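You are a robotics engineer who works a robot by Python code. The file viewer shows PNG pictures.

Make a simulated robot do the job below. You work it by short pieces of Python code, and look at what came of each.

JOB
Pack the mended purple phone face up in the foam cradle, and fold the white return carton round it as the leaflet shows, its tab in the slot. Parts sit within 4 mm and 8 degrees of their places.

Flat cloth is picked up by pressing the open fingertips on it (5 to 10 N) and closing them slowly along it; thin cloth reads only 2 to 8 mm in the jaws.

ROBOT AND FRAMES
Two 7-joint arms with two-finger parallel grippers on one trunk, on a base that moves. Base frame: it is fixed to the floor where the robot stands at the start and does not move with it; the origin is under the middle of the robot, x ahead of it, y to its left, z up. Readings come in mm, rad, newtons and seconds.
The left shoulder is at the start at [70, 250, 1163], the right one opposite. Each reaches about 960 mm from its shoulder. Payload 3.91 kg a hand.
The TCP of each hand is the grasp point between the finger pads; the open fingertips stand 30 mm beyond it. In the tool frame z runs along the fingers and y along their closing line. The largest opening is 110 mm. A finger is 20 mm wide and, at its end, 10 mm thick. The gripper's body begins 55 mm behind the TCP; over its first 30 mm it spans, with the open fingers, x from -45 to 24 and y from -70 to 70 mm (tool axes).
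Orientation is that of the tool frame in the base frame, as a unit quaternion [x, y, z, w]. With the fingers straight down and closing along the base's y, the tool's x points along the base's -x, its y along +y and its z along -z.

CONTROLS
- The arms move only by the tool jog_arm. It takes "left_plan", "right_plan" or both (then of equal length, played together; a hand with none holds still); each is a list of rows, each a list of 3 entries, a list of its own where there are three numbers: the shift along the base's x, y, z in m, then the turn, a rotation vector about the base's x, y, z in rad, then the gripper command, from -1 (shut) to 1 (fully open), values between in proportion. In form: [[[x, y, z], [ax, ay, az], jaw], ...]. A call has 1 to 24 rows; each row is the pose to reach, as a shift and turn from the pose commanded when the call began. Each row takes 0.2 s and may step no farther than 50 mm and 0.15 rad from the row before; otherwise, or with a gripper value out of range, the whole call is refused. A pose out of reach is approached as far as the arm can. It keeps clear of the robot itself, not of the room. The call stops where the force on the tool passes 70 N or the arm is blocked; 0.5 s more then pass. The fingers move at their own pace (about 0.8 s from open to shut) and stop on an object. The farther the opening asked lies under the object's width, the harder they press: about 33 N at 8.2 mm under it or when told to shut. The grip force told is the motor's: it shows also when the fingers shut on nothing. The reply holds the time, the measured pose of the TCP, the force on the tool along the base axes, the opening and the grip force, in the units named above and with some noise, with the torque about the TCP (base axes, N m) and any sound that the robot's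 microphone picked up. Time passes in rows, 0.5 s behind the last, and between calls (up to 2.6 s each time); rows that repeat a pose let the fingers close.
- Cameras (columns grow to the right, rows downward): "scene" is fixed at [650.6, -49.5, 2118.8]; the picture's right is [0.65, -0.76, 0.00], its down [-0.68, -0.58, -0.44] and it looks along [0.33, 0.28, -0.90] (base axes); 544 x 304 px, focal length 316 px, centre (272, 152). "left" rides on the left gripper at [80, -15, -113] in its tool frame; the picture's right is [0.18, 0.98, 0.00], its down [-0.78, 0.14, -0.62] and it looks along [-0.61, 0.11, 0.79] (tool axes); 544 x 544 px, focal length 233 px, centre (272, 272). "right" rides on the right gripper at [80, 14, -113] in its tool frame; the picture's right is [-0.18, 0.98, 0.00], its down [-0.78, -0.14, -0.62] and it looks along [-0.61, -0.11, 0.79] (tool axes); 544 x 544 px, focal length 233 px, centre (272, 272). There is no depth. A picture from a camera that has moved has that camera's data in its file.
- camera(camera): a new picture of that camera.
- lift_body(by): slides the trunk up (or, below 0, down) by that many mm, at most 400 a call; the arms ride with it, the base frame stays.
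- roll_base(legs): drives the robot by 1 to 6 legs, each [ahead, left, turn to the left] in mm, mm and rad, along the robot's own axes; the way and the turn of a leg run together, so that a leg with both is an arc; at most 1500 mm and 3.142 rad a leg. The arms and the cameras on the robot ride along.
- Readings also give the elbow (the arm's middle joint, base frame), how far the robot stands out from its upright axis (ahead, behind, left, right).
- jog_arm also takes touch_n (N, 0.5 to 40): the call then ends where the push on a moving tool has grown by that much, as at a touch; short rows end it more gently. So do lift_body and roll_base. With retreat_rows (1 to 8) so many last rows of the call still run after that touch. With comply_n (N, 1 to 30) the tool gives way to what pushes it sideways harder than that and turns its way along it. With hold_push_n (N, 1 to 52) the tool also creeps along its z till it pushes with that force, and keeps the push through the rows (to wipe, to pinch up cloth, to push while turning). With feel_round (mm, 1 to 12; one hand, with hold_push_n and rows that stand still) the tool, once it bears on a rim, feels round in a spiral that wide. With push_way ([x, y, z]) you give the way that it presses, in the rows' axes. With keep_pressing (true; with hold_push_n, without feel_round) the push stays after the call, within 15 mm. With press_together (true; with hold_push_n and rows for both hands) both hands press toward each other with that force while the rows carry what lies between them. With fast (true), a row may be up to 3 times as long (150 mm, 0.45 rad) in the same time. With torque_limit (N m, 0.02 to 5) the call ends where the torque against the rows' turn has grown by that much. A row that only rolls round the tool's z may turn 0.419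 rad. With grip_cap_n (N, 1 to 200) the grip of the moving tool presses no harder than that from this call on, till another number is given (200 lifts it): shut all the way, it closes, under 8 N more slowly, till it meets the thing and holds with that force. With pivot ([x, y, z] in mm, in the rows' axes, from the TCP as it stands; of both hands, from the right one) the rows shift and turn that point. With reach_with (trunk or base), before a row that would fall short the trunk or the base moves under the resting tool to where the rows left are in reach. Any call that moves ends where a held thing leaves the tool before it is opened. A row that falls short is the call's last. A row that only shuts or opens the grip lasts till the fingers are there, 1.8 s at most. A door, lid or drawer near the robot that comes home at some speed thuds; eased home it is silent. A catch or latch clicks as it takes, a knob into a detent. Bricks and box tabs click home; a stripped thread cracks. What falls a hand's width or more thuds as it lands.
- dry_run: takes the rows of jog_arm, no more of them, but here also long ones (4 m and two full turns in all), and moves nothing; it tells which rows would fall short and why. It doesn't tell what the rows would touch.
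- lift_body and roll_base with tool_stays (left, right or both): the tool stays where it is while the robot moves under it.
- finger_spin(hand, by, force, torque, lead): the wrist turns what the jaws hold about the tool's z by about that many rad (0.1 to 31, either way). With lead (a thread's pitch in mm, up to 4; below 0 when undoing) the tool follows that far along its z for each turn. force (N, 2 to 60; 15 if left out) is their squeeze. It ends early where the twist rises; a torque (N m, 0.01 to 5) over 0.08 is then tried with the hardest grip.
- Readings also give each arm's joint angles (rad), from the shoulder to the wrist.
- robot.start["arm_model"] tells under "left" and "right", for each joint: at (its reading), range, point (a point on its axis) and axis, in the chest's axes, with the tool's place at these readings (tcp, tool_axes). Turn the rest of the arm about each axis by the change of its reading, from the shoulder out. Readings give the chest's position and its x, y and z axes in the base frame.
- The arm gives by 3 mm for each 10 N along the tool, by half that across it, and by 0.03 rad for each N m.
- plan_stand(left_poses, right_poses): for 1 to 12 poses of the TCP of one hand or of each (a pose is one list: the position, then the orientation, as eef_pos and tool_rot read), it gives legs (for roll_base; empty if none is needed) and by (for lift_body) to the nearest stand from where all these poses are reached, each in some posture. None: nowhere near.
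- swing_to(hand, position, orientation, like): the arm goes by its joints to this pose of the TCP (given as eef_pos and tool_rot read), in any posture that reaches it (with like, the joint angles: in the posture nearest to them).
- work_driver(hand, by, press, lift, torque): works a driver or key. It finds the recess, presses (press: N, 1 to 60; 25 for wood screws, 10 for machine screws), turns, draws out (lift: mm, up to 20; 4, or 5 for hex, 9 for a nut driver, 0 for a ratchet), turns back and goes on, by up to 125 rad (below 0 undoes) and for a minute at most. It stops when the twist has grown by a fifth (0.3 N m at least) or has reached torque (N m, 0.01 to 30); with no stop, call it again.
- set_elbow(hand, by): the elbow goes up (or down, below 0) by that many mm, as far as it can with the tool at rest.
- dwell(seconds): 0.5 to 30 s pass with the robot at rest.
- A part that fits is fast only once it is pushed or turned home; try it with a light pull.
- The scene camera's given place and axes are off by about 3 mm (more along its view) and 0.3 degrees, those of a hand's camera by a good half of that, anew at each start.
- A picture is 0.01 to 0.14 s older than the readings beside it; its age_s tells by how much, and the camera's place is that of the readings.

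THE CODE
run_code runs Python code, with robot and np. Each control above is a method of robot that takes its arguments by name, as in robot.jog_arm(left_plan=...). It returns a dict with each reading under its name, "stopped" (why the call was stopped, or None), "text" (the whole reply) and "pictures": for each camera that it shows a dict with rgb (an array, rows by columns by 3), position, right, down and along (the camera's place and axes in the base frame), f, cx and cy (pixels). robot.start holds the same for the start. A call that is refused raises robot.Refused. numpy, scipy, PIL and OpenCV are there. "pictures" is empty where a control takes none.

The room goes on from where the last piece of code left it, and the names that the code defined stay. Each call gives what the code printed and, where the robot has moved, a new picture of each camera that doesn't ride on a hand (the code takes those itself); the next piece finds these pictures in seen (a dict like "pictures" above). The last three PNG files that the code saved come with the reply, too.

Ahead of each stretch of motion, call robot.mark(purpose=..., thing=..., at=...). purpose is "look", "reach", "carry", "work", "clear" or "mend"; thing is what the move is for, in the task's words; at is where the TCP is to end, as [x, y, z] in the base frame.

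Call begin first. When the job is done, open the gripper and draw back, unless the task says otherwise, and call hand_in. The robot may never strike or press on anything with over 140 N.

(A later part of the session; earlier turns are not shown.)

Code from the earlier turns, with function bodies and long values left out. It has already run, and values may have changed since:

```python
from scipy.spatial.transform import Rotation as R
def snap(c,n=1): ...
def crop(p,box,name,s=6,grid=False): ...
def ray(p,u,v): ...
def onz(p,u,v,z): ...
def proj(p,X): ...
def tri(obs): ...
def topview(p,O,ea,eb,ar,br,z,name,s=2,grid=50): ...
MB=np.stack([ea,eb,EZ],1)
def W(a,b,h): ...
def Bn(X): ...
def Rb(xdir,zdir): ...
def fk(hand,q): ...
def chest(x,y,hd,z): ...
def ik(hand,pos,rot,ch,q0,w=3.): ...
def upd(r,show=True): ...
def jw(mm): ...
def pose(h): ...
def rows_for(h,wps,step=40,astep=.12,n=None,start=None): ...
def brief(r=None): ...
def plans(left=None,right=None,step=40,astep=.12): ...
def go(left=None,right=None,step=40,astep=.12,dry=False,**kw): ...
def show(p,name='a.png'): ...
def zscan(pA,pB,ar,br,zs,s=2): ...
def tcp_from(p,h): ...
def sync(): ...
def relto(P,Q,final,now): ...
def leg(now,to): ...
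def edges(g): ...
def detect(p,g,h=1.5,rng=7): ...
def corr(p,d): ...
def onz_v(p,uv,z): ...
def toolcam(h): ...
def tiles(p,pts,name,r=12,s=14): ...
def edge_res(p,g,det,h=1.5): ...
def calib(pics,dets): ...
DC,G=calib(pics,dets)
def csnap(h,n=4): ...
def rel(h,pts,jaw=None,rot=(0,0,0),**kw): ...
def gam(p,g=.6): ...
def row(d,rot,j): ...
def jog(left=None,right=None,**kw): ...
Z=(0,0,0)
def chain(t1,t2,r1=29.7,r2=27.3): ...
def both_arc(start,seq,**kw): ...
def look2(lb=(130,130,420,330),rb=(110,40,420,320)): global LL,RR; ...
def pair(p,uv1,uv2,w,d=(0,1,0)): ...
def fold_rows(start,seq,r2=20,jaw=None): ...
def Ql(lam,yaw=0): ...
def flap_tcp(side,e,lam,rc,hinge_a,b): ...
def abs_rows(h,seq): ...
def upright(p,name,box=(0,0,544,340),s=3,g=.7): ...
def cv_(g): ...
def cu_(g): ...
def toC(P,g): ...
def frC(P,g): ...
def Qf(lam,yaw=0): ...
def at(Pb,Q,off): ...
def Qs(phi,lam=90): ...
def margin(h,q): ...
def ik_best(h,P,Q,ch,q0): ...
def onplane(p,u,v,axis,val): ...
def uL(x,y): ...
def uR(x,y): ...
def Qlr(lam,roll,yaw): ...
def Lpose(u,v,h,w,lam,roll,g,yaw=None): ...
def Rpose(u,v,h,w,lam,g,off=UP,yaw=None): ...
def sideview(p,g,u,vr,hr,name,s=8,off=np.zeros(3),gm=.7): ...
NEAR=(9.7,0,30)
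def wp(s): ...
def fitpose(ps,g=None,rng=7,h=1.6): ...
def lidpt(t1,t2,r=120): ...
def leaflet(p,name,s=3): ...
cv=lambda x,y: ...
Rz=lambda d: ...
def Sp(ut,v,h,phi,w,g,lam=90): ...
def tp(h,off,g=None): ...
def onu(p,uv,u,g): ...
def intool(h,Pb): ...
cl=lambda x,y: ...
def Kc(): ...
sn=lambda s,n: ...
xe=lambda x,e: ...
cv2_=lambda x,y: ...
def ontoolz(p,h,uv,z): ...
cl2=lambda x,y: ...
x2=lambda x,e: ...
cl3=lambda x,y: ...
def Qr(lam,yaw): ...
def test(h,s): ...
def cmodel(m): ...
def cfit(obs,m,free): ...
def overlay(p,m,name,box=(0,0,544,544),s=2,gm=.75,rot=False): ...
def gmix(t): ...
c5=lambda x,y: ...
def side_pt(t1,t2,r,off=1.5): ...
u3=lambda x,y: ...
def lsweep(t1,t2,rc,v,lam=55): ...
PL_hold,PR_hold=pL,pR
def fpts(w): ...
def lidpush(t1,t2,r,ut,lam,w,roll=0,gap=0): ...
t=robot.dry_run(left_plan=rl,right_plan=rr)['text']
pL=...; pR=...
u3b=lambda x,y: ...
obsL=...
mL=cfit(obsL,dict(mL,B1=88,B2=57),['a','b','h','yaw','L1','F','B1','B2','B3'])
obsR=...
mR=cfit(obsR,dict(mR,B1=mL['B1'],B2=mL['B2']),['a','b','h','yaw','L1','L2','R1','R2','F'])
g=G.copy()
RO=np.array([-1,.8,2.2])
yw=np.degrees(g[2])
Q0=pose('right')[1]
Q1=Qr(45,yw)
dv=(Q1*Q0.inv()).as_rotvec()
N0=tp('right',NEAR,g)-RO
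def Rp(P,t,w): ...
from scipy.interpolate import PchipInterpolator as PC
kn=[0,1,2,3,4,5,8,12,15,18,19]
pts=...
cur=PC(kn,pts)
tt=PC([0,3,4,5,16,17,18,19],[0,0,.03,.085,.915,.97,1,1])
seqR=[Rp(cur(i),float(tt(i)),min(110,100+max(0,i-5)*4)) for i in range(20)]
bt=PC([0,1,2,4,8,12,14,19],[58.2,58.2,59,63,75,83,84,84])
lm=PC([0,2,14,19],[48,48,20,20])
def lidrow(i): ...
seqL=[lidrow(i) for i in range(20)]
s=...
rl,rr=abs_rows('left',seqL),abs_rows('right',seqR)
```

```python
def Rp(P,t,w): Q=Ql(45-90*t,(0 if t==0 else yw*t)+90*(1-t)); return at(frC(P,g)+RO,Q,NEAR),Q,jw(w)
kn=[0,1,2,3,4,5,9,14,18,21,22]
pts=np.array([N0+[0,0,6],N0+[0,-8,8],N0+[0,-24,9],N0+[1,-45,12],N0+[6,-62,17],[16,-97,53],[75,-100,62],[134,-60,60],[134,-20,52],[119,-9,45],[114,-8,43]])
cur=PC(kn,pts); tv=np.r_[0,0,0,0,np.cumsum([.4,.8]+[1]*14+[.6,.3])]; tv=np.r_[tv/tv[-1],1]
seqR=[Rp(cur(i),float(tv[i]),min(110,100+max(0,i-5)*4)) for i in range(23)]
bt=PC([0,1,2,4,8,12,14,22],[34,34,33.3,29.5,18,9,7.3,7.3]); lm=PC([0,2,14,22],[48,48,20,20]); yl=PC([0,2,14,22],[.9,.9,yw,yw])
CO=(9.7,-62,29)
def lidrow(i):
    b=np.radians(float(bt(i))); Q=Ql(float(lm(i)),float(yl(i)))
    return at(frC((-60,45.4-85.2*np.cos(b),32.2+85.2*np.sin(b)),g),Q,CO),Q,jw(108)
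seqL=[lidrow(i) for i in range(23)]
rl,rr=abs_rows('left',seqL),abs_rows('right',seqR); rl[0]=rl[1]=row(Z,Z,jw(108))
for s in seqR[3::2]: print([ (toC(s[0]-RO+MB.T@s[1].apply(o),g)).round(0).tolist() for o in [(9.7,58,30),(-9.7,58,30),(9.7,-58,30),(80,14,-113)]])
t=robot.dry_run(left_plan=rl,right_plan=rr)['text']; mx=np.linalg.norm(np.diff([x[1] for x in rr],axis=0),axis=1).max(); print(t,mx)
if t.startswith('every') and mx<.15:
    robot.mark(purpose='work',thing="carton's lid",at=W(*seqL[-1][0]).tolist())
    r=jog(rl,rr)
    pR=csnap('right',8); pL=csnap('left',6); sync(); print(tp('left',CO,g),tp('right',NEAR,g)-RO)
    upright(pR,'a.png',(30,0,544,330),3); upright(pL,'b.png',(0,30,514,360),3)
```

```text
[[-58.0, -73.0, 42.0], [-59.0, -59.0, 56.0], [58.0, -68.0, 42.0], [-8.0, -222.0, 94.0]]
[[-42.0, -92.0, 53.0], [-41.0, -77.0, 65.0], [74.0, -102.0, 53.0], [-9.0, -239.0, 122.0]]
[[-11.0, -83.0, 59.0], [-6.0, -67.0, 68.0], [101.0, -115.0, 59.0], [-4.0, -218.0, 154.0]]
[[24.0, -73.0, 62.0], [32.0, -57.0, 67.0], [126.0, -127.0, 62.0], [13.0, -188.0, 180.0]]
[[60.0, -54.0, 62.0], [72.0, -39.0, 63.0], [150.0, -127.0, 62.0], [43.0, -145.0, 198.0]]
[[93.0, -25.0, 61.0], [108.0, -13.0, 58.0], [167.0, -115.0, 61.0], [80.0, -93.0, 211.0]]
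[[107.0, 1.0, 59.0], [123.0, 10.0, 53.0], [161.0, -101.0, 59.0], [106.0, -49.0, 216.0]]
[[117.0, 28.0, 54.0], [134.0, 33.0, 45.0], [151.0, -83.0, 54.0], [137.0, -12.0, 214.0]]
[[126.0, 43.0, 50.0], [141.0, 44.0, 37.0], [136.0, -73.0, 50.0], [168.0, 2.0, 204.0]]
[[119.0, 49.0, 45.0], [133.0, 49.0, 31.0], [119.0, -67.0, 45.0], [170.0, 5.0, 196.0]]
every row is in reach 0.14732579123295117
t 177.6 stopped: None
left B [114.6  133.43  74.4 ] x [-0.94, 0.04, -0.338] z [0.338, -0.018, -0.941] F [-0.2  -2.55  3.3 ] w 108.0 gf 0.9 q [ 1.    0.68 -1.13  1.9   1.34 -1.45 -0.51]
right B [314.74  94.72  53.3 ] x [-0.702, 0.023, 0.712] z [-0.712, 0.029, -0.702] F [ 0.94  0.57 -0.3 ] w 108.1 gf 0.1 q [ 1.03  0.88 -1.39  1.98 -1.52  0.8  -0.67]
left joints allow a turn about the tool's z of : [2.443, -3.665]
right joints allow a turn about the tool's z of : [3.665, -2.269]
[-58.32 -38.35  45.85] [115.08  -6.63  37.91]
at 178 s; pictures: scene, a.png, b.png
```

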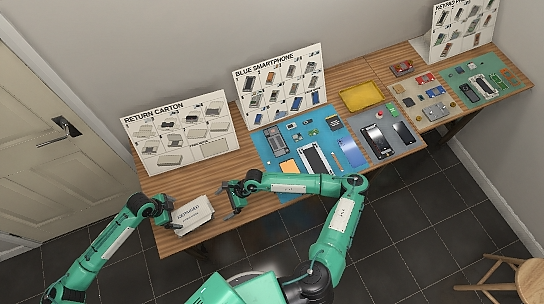

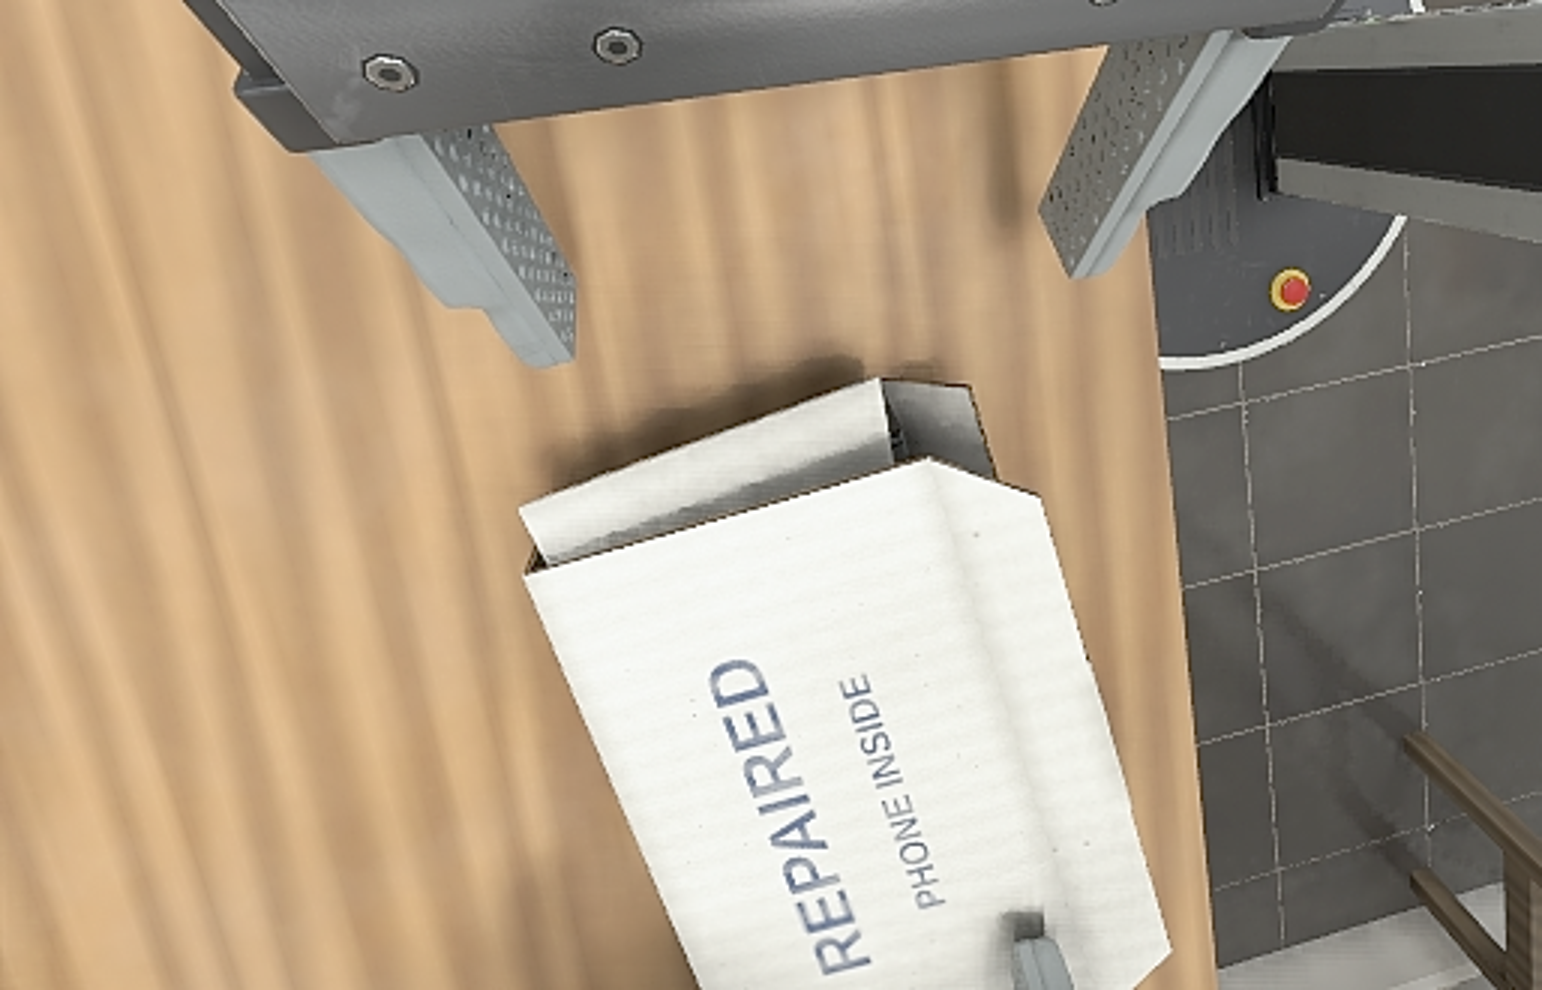

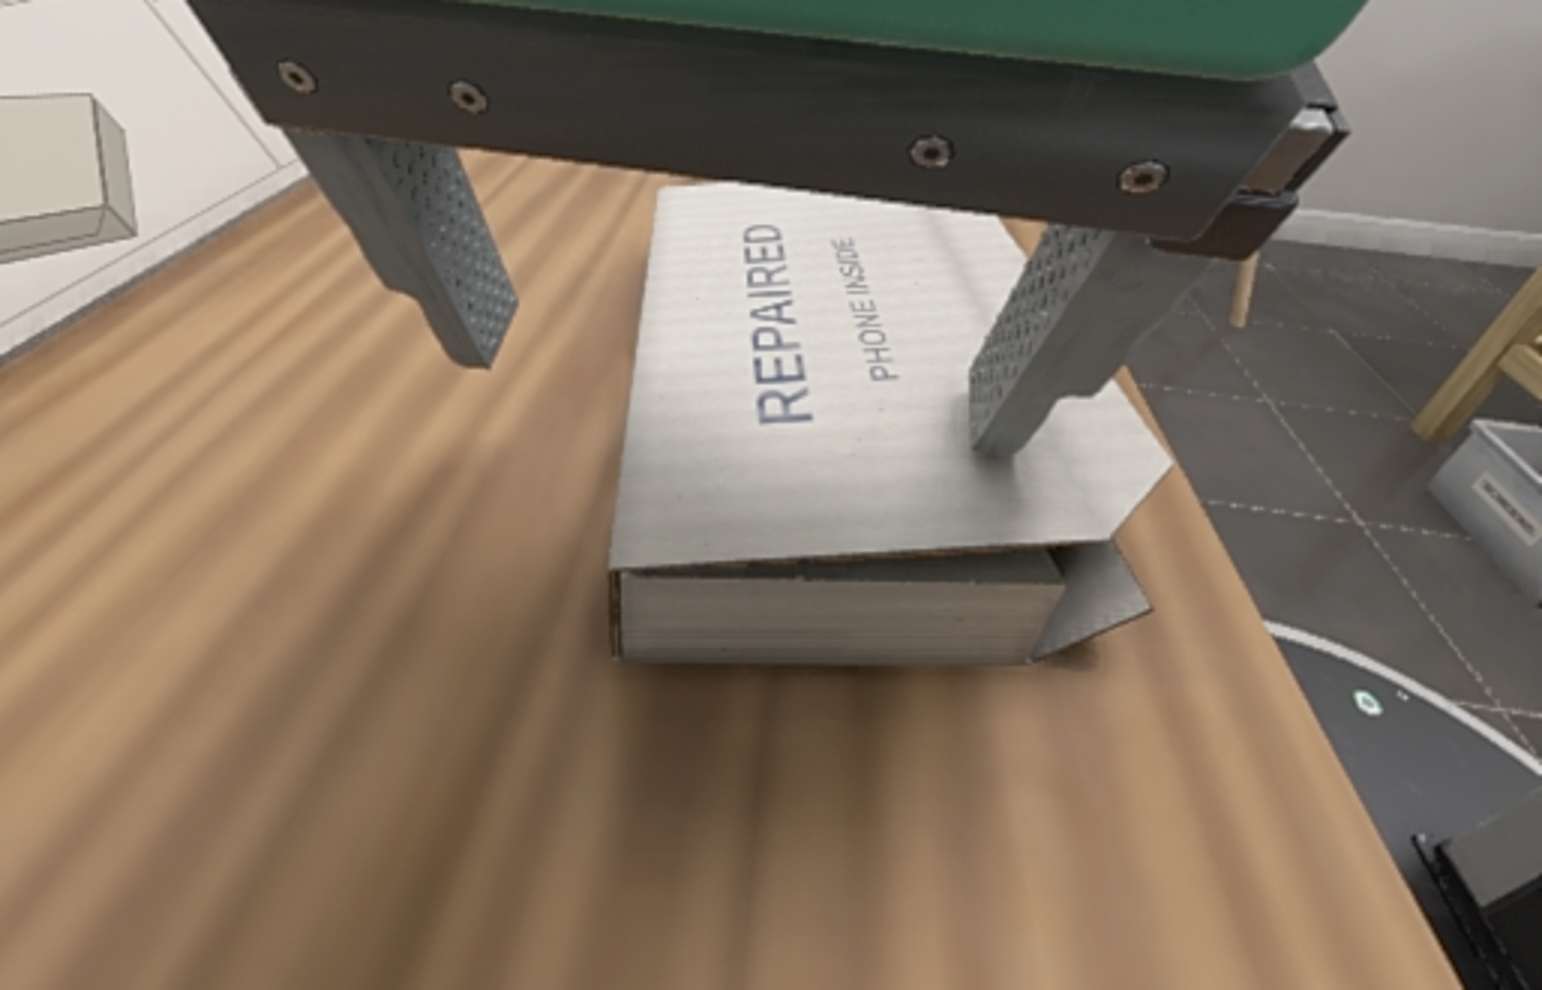

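```python
uLc=lambda x,y:(514-x/3,360-y/3)
obsL=[(pL,'Lhb',uLc(622,660)),(pL,'Lhf',uLc(1027,662)),(pL,'Lcb',uLc(622,576)),(pL,'Lcf',uLc(1063,584)),(pL,'LFt',uLc(1151,608)),(pL,'LFh',uLc(1034,660)),(pL,'LBh',uLc(614,658)),(pL,'Llid',uLc(1107,541)),(pL,'Lflap',uLc(1171,465)),(pL,'LBc',uLc(612,571)),(pL,'RBc',uLc(659,188))]
mL=cfit(obsL,dict(mL,B1=90,B2=83),['a','b','h','yaw','L1','F','B1','B2','B3'])
obsR=[(pR,'Rcf',u3(879,379)),(pR,'Rcb',u3(520,509)),(pR,'RFt',u3(970,387)),(pR,'RBc',u3(526,575)),(pR,'Rlid',u3(929,458)),(pR,'Rflap',u3(1041,496)),(pR,'Lflap',u3(1170,949))]
mR=cfit(obsR,dict(mR,B1=mL['B1'],B2=mL['B2'],B3=mL['B3'],R1=60),['a','b','h','yaw','R1','F'])
overlay(pR,dict(mR,R2=178-mR['R1']),'a.png',(130,60,400,260),5,rot=True); overlay(pL,mL,'b.png',(100,110,360,310),5,rot=True); brief()
```

```text
{'a': 168.3, 'b': 115.4, 'h': 1.3, 'yaw': 8.7, 'L1': 90.1, 'F': 48.3, 'B1': 88.7, 'B2': 84.3, 'B3': -1.8} res [-0.5, 0.3, 1.4, -0.1, 0.2, -0.0, -1.1, 0.5, -0.5, 0.6, 1.9, -0.8, -1.2, -0.4, 0.0, -0.0, -0.9, -0.3, 0.6, 0.2, 0.4, -0.1]
{'a': 166.4, 'b': 116.6, 'h': 0.6, 'yaw': 8.3, 'R1': 63.9, 'F': 46.4} res [-0.4, -0.1, 0.2, 0.1, -0.4, -0.3, 0.1, 0.1, 0.4, -0.0, 0.1, -0.0, -0.2, 0.3]
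t 177.6 stopped: None
left B [115.92 133.14  76.11] x [-0.941, 0.039, -0.337] z [0.337, -0.019, -0.941] F [-0.2  -2.55  3.3 ] w 108.0 gf 0.9 q [ 1.    0.68 -1.13  1.9   1.34 -1.45 -0.51]
right B [315.64  95.46  54.19] x [-0.7, 0.023, 0.714] z [-0.713, 0.03, -0.7] F [ 0.94  0.57 -0.3 ] w 108.1 gf 0.1 q [ 1.03  0.88 -1.39  1.98 -1.52  0.8  -0.67]
at 178 s; pictures: a.png, b.png
```

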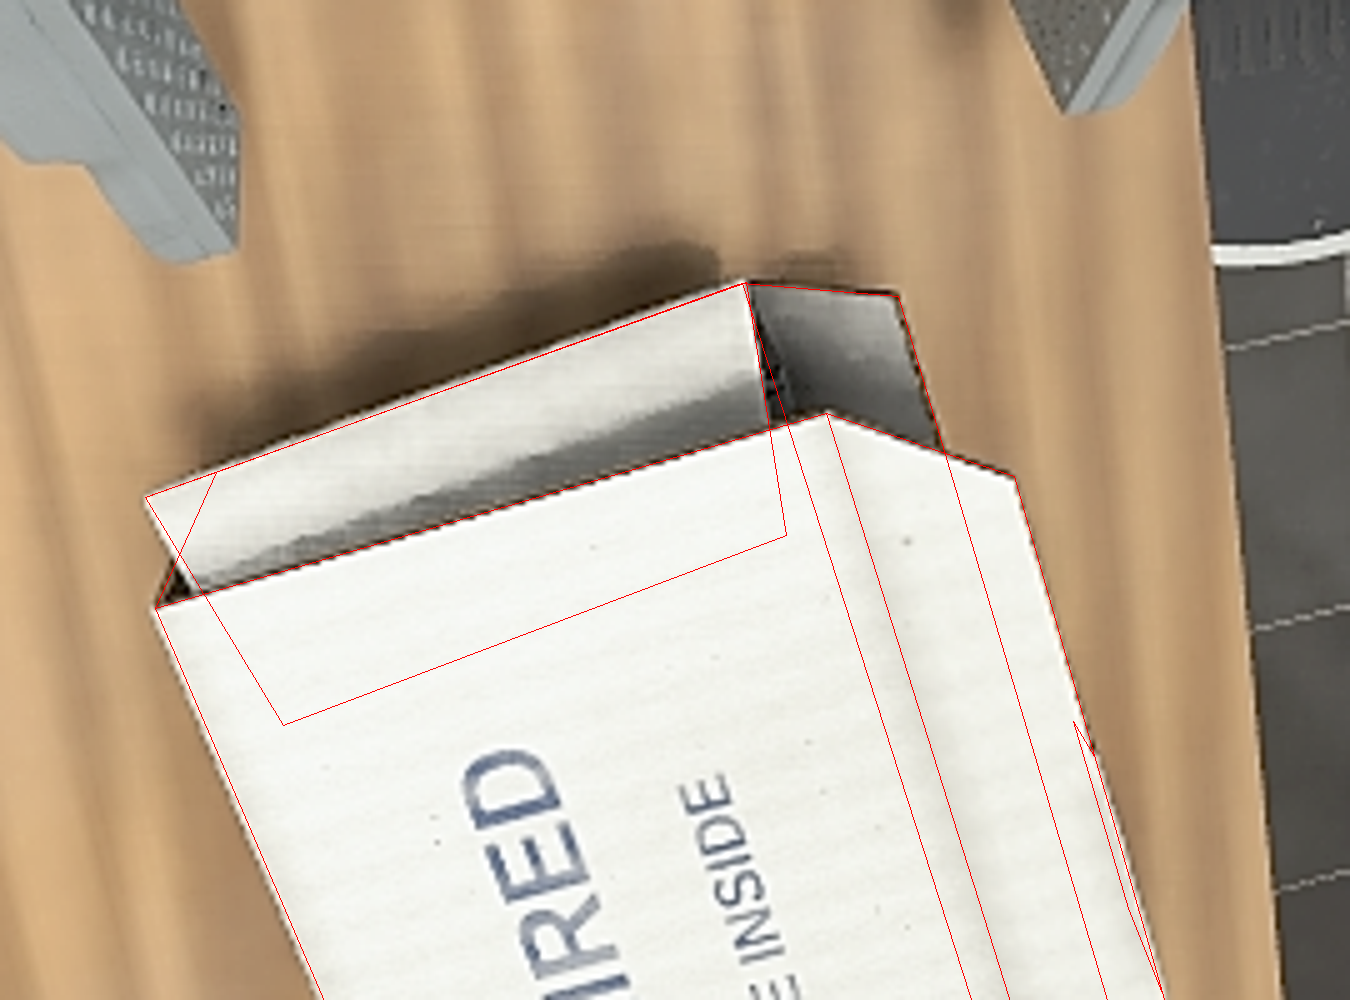

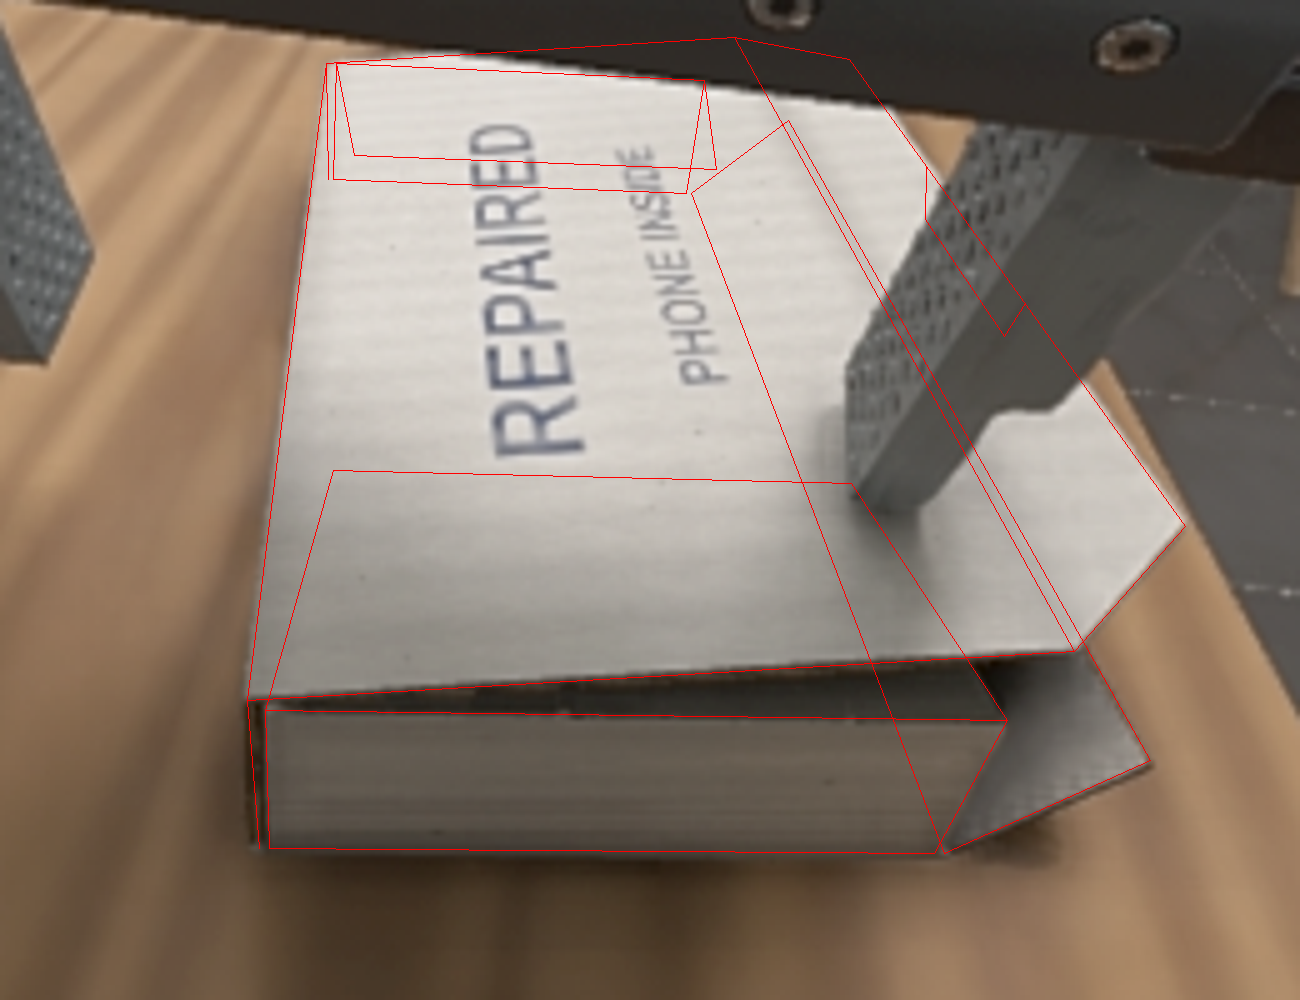

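```python
g=G.copy(); g[:3]=[168.3,115.4,np.radians(8.5)]; RO=np.array([-1.9,1.2,.6]); yw=8.5
C0=tp('left',CO,g); print(C0,tp('right',(9.7,-59,30),g)-RO)
FO=(9.7,-59,30)
seqL=[(at(frC(C0+[0,dv_,dh],g),Ql(20,y_),CO),Ql(20,y_),jw(108)) for dv_,dh,y_ in [(0,-2,0),(-.2,-5,3.5),(-.4,-8,7),(-.5,-11,8.5),(-.6,-13,8.5),(-.6,-14.5,8.5)]]
def Rq(u,v,h,y_=None,off=FO,w=110,lam=45): Q=Qr(lam,yw if y_ is None else y_); return at(frC((u,v,h),g)+RO,Q,off),Q,jw(w)
seqR=[Rq(106,-86,35,0),Rq(108,-68,31,3),Rq(108,-50,27,6),Rq(105,-37,24,8),Rq(100,-33,23),Rq(95,-33,22.5),Rq(91,-33,23),Rq(87,-33,23.5),Rq(84,-33,24),Rq(81.5,-33,24),Rq(79.5,-33,24),Rq(78,-33,24)]
seqR+=[seqR[-1]]*3; seqL+=[seqL[-1]]*(len(seqR)-len(seqL))
rl,rr=abs_rows('left',seqL),abs_rows('right',seqR)
t=robot.dry_run(left_plan=rl,right_plan=rr)['text']; print(t)
if t.startswith('every'):
    robot.mark(purpose='work',thing="carton's right side wall",at=W(*seqR[-1][0]).tolist())
    r=jog(rl,rr)
    pR=csnap('right',8); pL=csnap('left',6); sync(); print(tp('left',CO,g),tp('right',FO,g)-RO)
    upright(pR,'a.png',(100,80,400,280),5); upright(pL,'b.png',(100,110,400,310),5)
```

```text
[-60.38 -35.85  45.85] [106.04 -95.39  39.23]
every row is in reach
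t 180.7 stopped: None
left B [100.01 131.85  64.9 ] x [-0.933, -0.133, -0.335] z [0.333, 0.036, -0.942] F [-6.7   0.95 13.6 ] w 107.4 gf 0.0 q [ 0.96  0.72 -1.13  1.94  1.28 -1.41 -0.34]
right B [272.27 156.88  36.7 ] x [-0.706, -0.118, 0.699] z [-0.689, -0.114, -0.715] F [10.11  0.05 -2.9 ] w 108.2 gf 0.2 q [ 1.08  0.65 -1.38  1.66 -1.35  0.96 -0.98]
left_mean force : [-5.84, 3.91, 14.44]
right_mean force : [9.24, -3.27, -2.78]
left joints allow a turn about the tool's z of : [2.618, -3.665]
right joints allow a turn about the tool's z of : [5.061, -1.92]
[-63.87 -37.89  35.49] [ 83.69 -34.64  24.63]
at 181 s; pictures: scene, a.png, b.png
```

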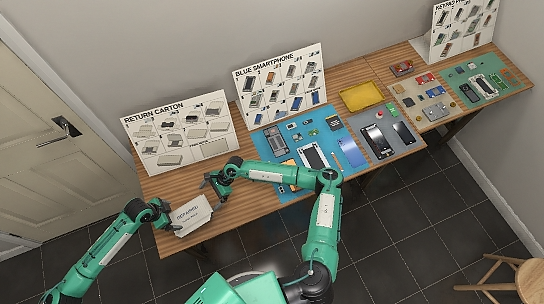

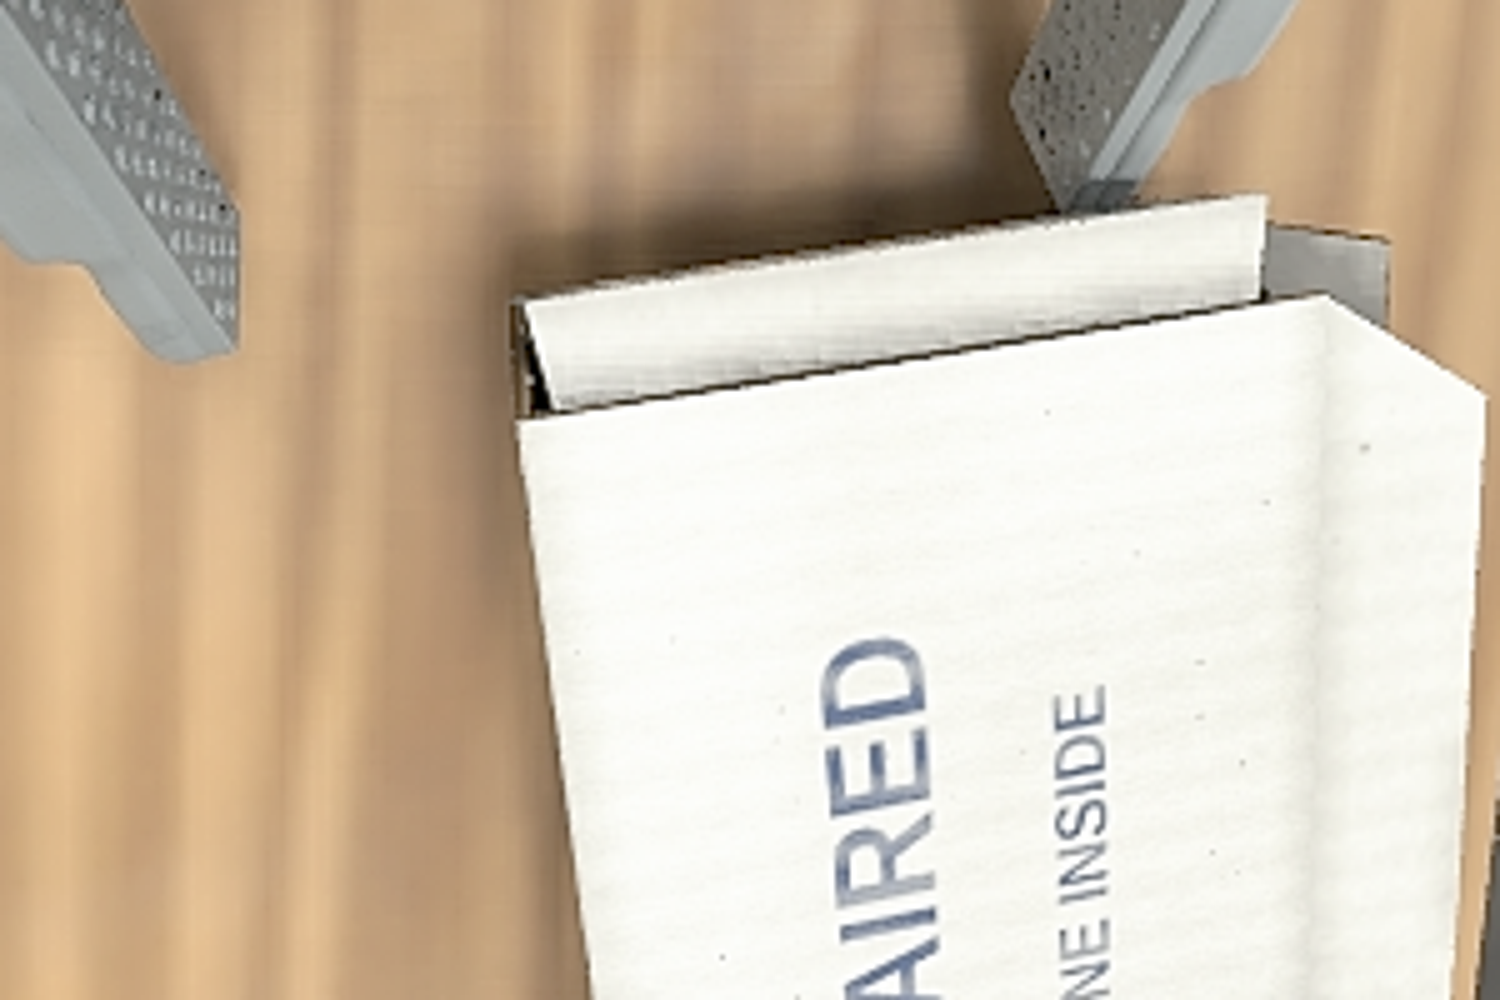

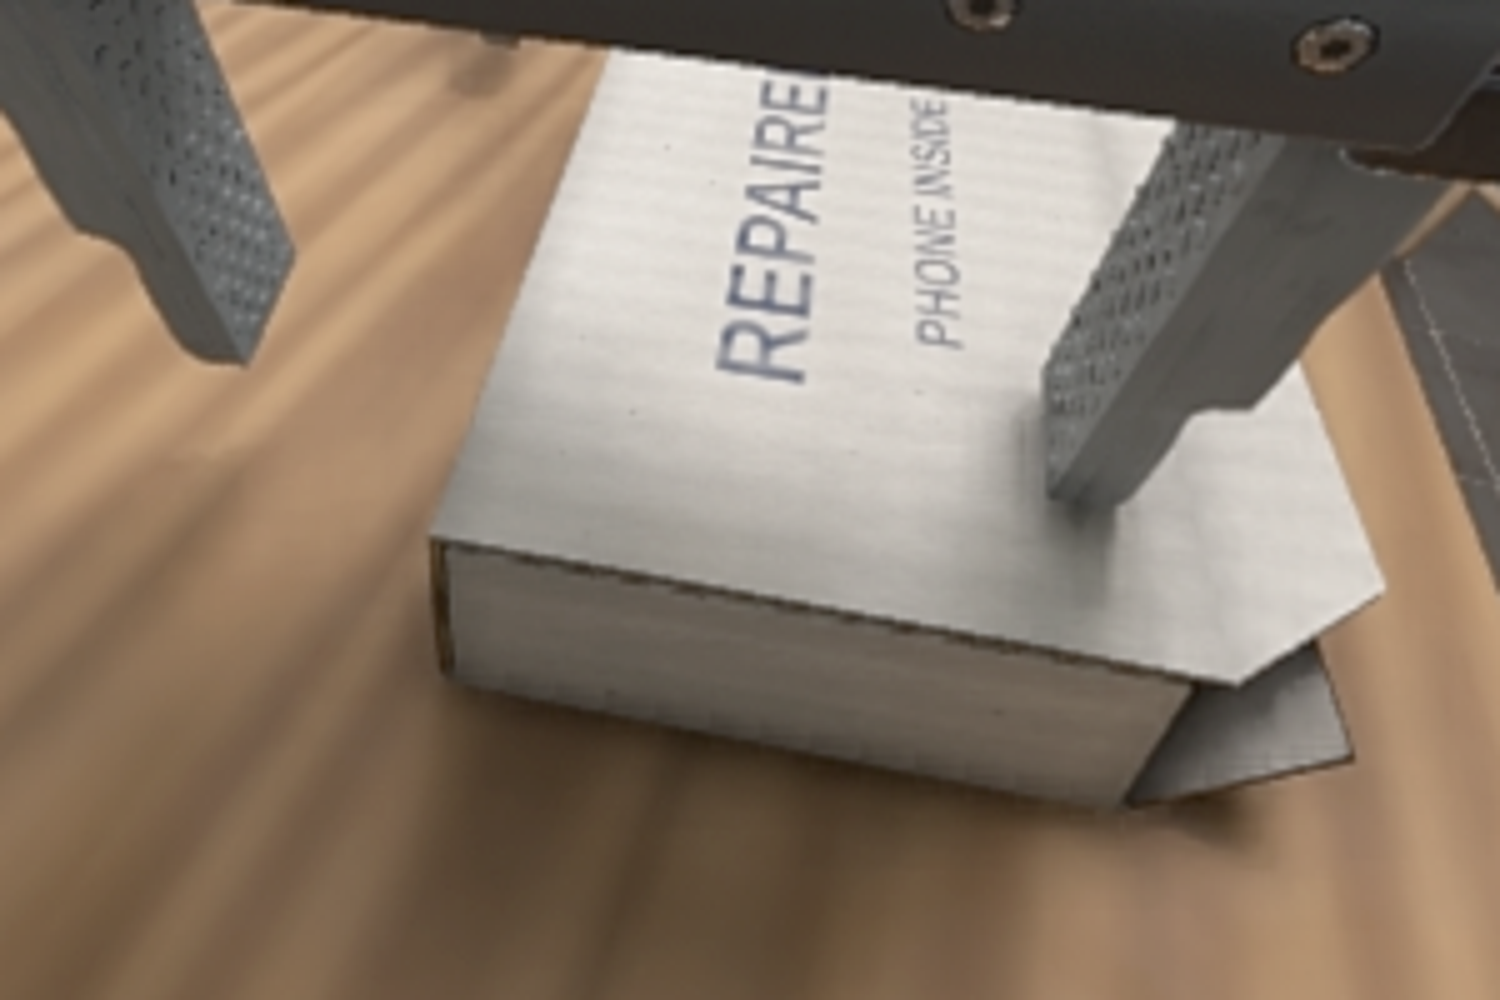

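```python
r5=lambda x,y:(400-x/5,280-y/5); l5=lambda x,y:(400-x/5,310-y/5)
obsL=[(pL,'Lhb',l5(455,672)),(pL,'Lhf',l5(1116,805)),(pL,'Lcb',l5(448,548)),(pL,'Lcf',l5(1192,686)),(pL,'LFt',l5(1352,759)),(pL,'LFh',l5(1128,802)),(pL,'LBh',l5(445,672)),(pL,'Llid',l5(1238,686)),(pL,'Lflap',l5(1385,589)),(pL,'LBc',l5(434,540))]
mL=cfit(obsL,mL,['a','b','h','yaw','L1','F','B1','B2','B3'])
obsR=[(pR,'Rcf',r5(1266,196)),(pR,'Rcb',r5(525,303)),(pR,'RFt',r5(1389,242)),(pR,'RBc',r5(520,421)),(pR,'Rlid',r5(1326,294)),(pR,'Rflap',r5(1486,397)),(pR,'RBh',r5(516,300))]
mR=cfit(obsR,dict(mR,B1=mL['B1'],B2=mL['B2'],B3=mL['B3']),['a','b','h','yaw','R1','F'])
upright(pL,'a.png',(125,135,325,215),8,g=.8)
upright(PR_hold,'b.png',(85,175,235,265),10,g=.6); upright(PR_hold,'c.png',(290,135,440,225),10,g=.6)
```

```text
{'a': 167.1, 'b': 114.2, 'h': -0.1, 'yaw': 8.3, 'L1': 85.6, 'F': 43.3, 'B1': 91.3, 'B2': 90.5, 'B3': -9.4} res [0.2, -1.9, 0.6, -0.9, 0.7, -0.1, 0.2, 0.2, -1.6, 1.2, 1.0, -1.9, 0.0, -1.5, 1.0, 0.7, 0.3, 0.1, -2.3, 3.4]
{'a': 163.3, 'b': 116.5, 'h': 17.1, 'yaw': 7.4, 'R1': 67.9, 'F': 34.6} res [0.7, -1.1, 0.9, 0.8, -0.8, 0.3, -1.3, 1.9, 2.3, 1.0, -1.9, -0.7, 0.2, -2.7]
at 181 s; pictures: a.png, b.png, c.png
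```

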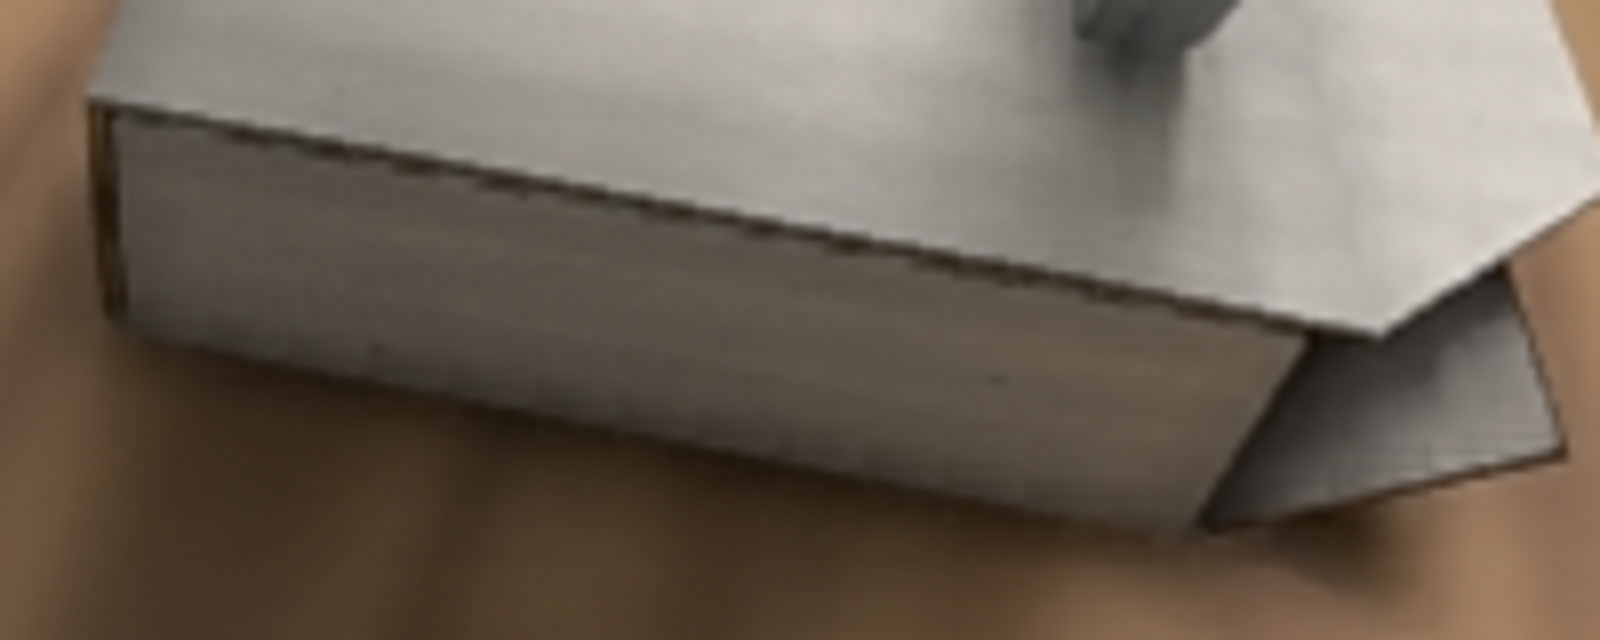

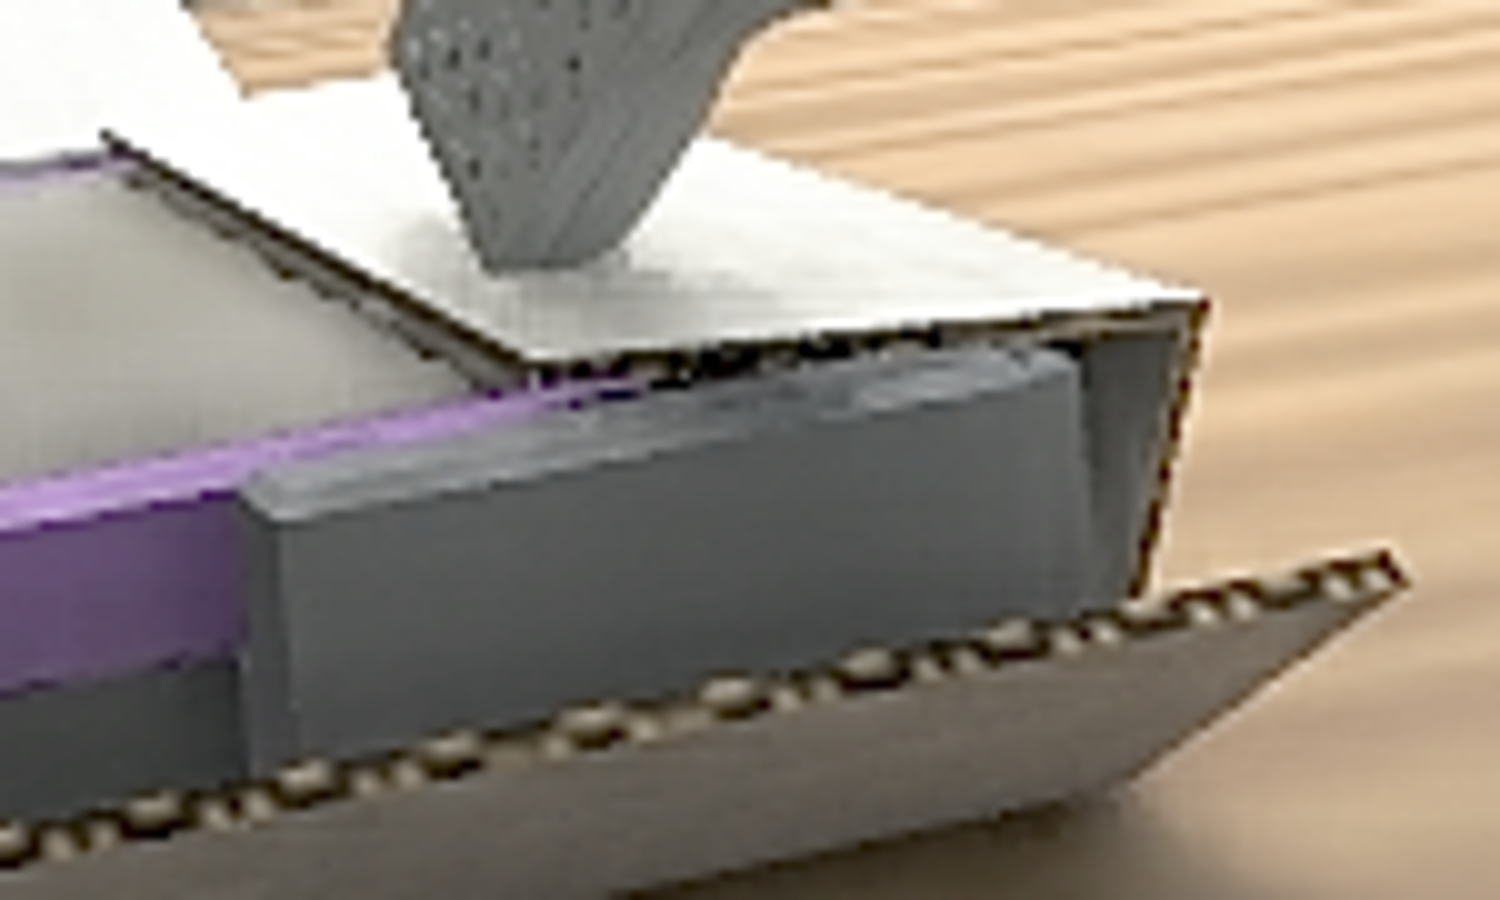

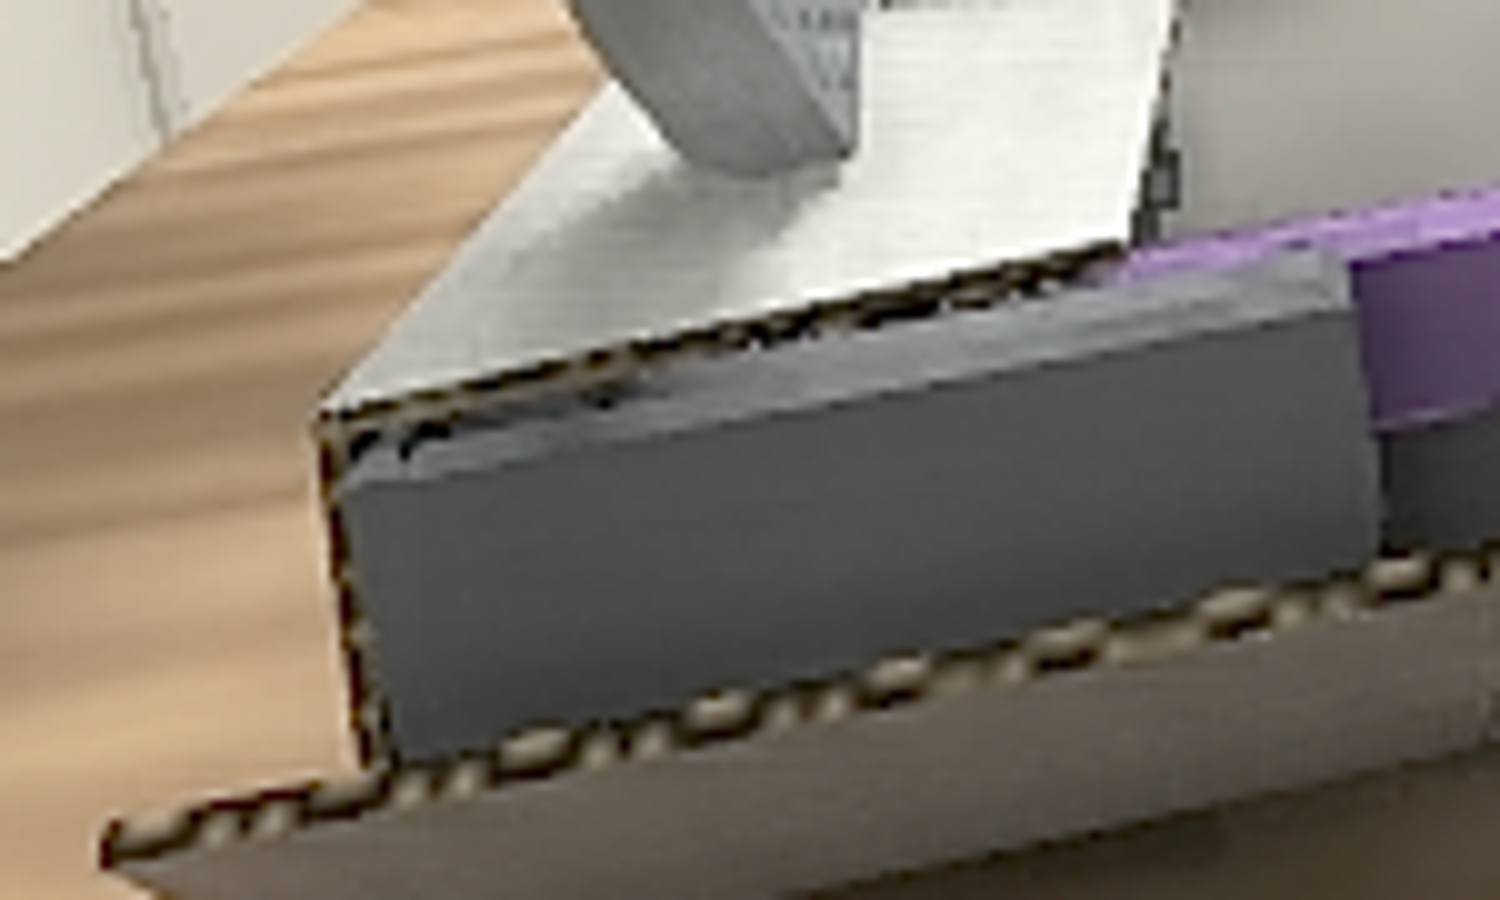

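```python
mL=cfit(obsL,dict(mL,B3=-1),['a','b','h','yaw','roll','L1','F','B1','B2','B3'])
mR=cfit(obsR,dict(mR,B1=mL['B1'],B2=mL['B2'],B3=mL['B3'],roll=mL['roll']),['a','b','h','yaw','R1','F'])
mR=cfit(obsR,dict(mR,F=47),['a','b','h','yaw','roll','R1'])
for mm in (mL,mR):
    Pm=cmodel(mm); print({k:toC(Pm[k],g).round(1).tolist() for k in ['Lhf','Rhf','Rcf']})
```

```text
{'a': 167.9, 'b': 114.0, 'h': 8.2, 'yaw': 8.3, 'roll': -6.1, 'L1': 90.0, 'F': 47.3, 'B1': 88.9, 'B2': 91.1, 'B3': -1.7} res [-0.6, -0.7, 0.7, 0.5, 0.2, -0.2, 0.1, 0.2, -0.8, 0.8, 1.1, -0.5, -0.8, -0.3, 0.4, 0.2, -1.0, -0.7, 0.6, 0.5]
{'a': 166.7, 'b': 115.4, 'h': 8.3, 'yaw': 8.2, 'R1': 66.7, 'F': 46.8} res [-0.5, 0.2, 0.3, -0.1, -0.9, -0.4, -0.0, -0.3, 0.6, -0.5, 0.6, 0.7, -0.2, 0.4]
{'a': 166.1, 'b': 115.4, 'h': 10.0, 'yaw': 8.1, 'roll': -4.9, 'R1': 67.2} res [-0.3, 0.1, 0.3, -0.0, -0.8, -0.5, 0.0, 0.2, 0.7, -0.2, 0.2, 0.6, -0.2, -0.2]
{'Lhf': [-81.3, -45.0, 0.4], 'Rhf': [79.5, -45.6, 17.6], 'Rcf': [80.8, -45.7, 47.2]}
{'Lhf': [-83.2, -43.2, 3.8], 'Rhf': [78.0, -44.1, 17.6], 'Rcf': [87.2, -44.2, 45.8]}
at 181 s; pictures: none, as the robot has not moved
```

```python
cu=np.array(cu_(g)); cvv=np.array(cv_(g)); ez=np.array([0,0,1.])
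dR=[(3,-1),(6,-3),(9,-4),(11.5,-4),(14,-4),(16.5,-3),(18.5,-1.5),(19,-1),(17,-1),(14,-.7),(11,0),(8.5,.5),(6.5,1),(4.5,1),(3,1),(3,1),(3,1),(3,1)]
dL=[0,0,0,0,1,4,9,14,16]+[16]*9
rr=[row(cu*a+ez*b,Z,1) for a,b in dR]; rl=[row(ez*b+cvv*b*.04,Z,jw(108)) for b in dL]
robot.mark(purpose='mend',thing="carton's right side wall",at=(W(*seqR[-1][0])+MB@(cu*3)).tolist())
r=jog(rl,rr)
pR=csnap('right',8); pL=csnap('left',6); sync(); print(tp('left',CO,g),tp('right',FO,g)-RO)
upright(pR,'a.png',(90,80,390,280),5); upright(pL,'b.png',(100,110,400,310),5)
```

```text
t 185.0 stopped: None
left B [102.33 130.98  76.6 ] x [-0.929, -0.136, -0.343] z [0.338, 0.06, -0.939] F [-0.13  0.49  0.3 ] w 107.9 gf 0.0 q [ 0.97  0.72 -1.12  1.96  1.27 -1.41 -0.31]
right B [269.67 156.94  38.9 ] x [-0.7, -0.102, 0.707] z [-0.698, -0.107, -0.708] F [2.37 0.16 0.4 ] w 108.2 gf 0.1 q [ 1.08  0.65 -1.38  1.67 -1.35  0.96 -0.96]
left_mean force : [-0.44, 0.16, 0.73]
right_mean force : [0.91, -0.73, -0.61]
left joints allow a turn about the tool's z of : [2.618, -3.665]
right joints allow a turn about the tool's z of : [4.887, -1.92]
[-61.46 -36.13  44.97] [ 80.65 -31.99  26.78]
at 185 s; pictures: scene, a.png, b.png
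```

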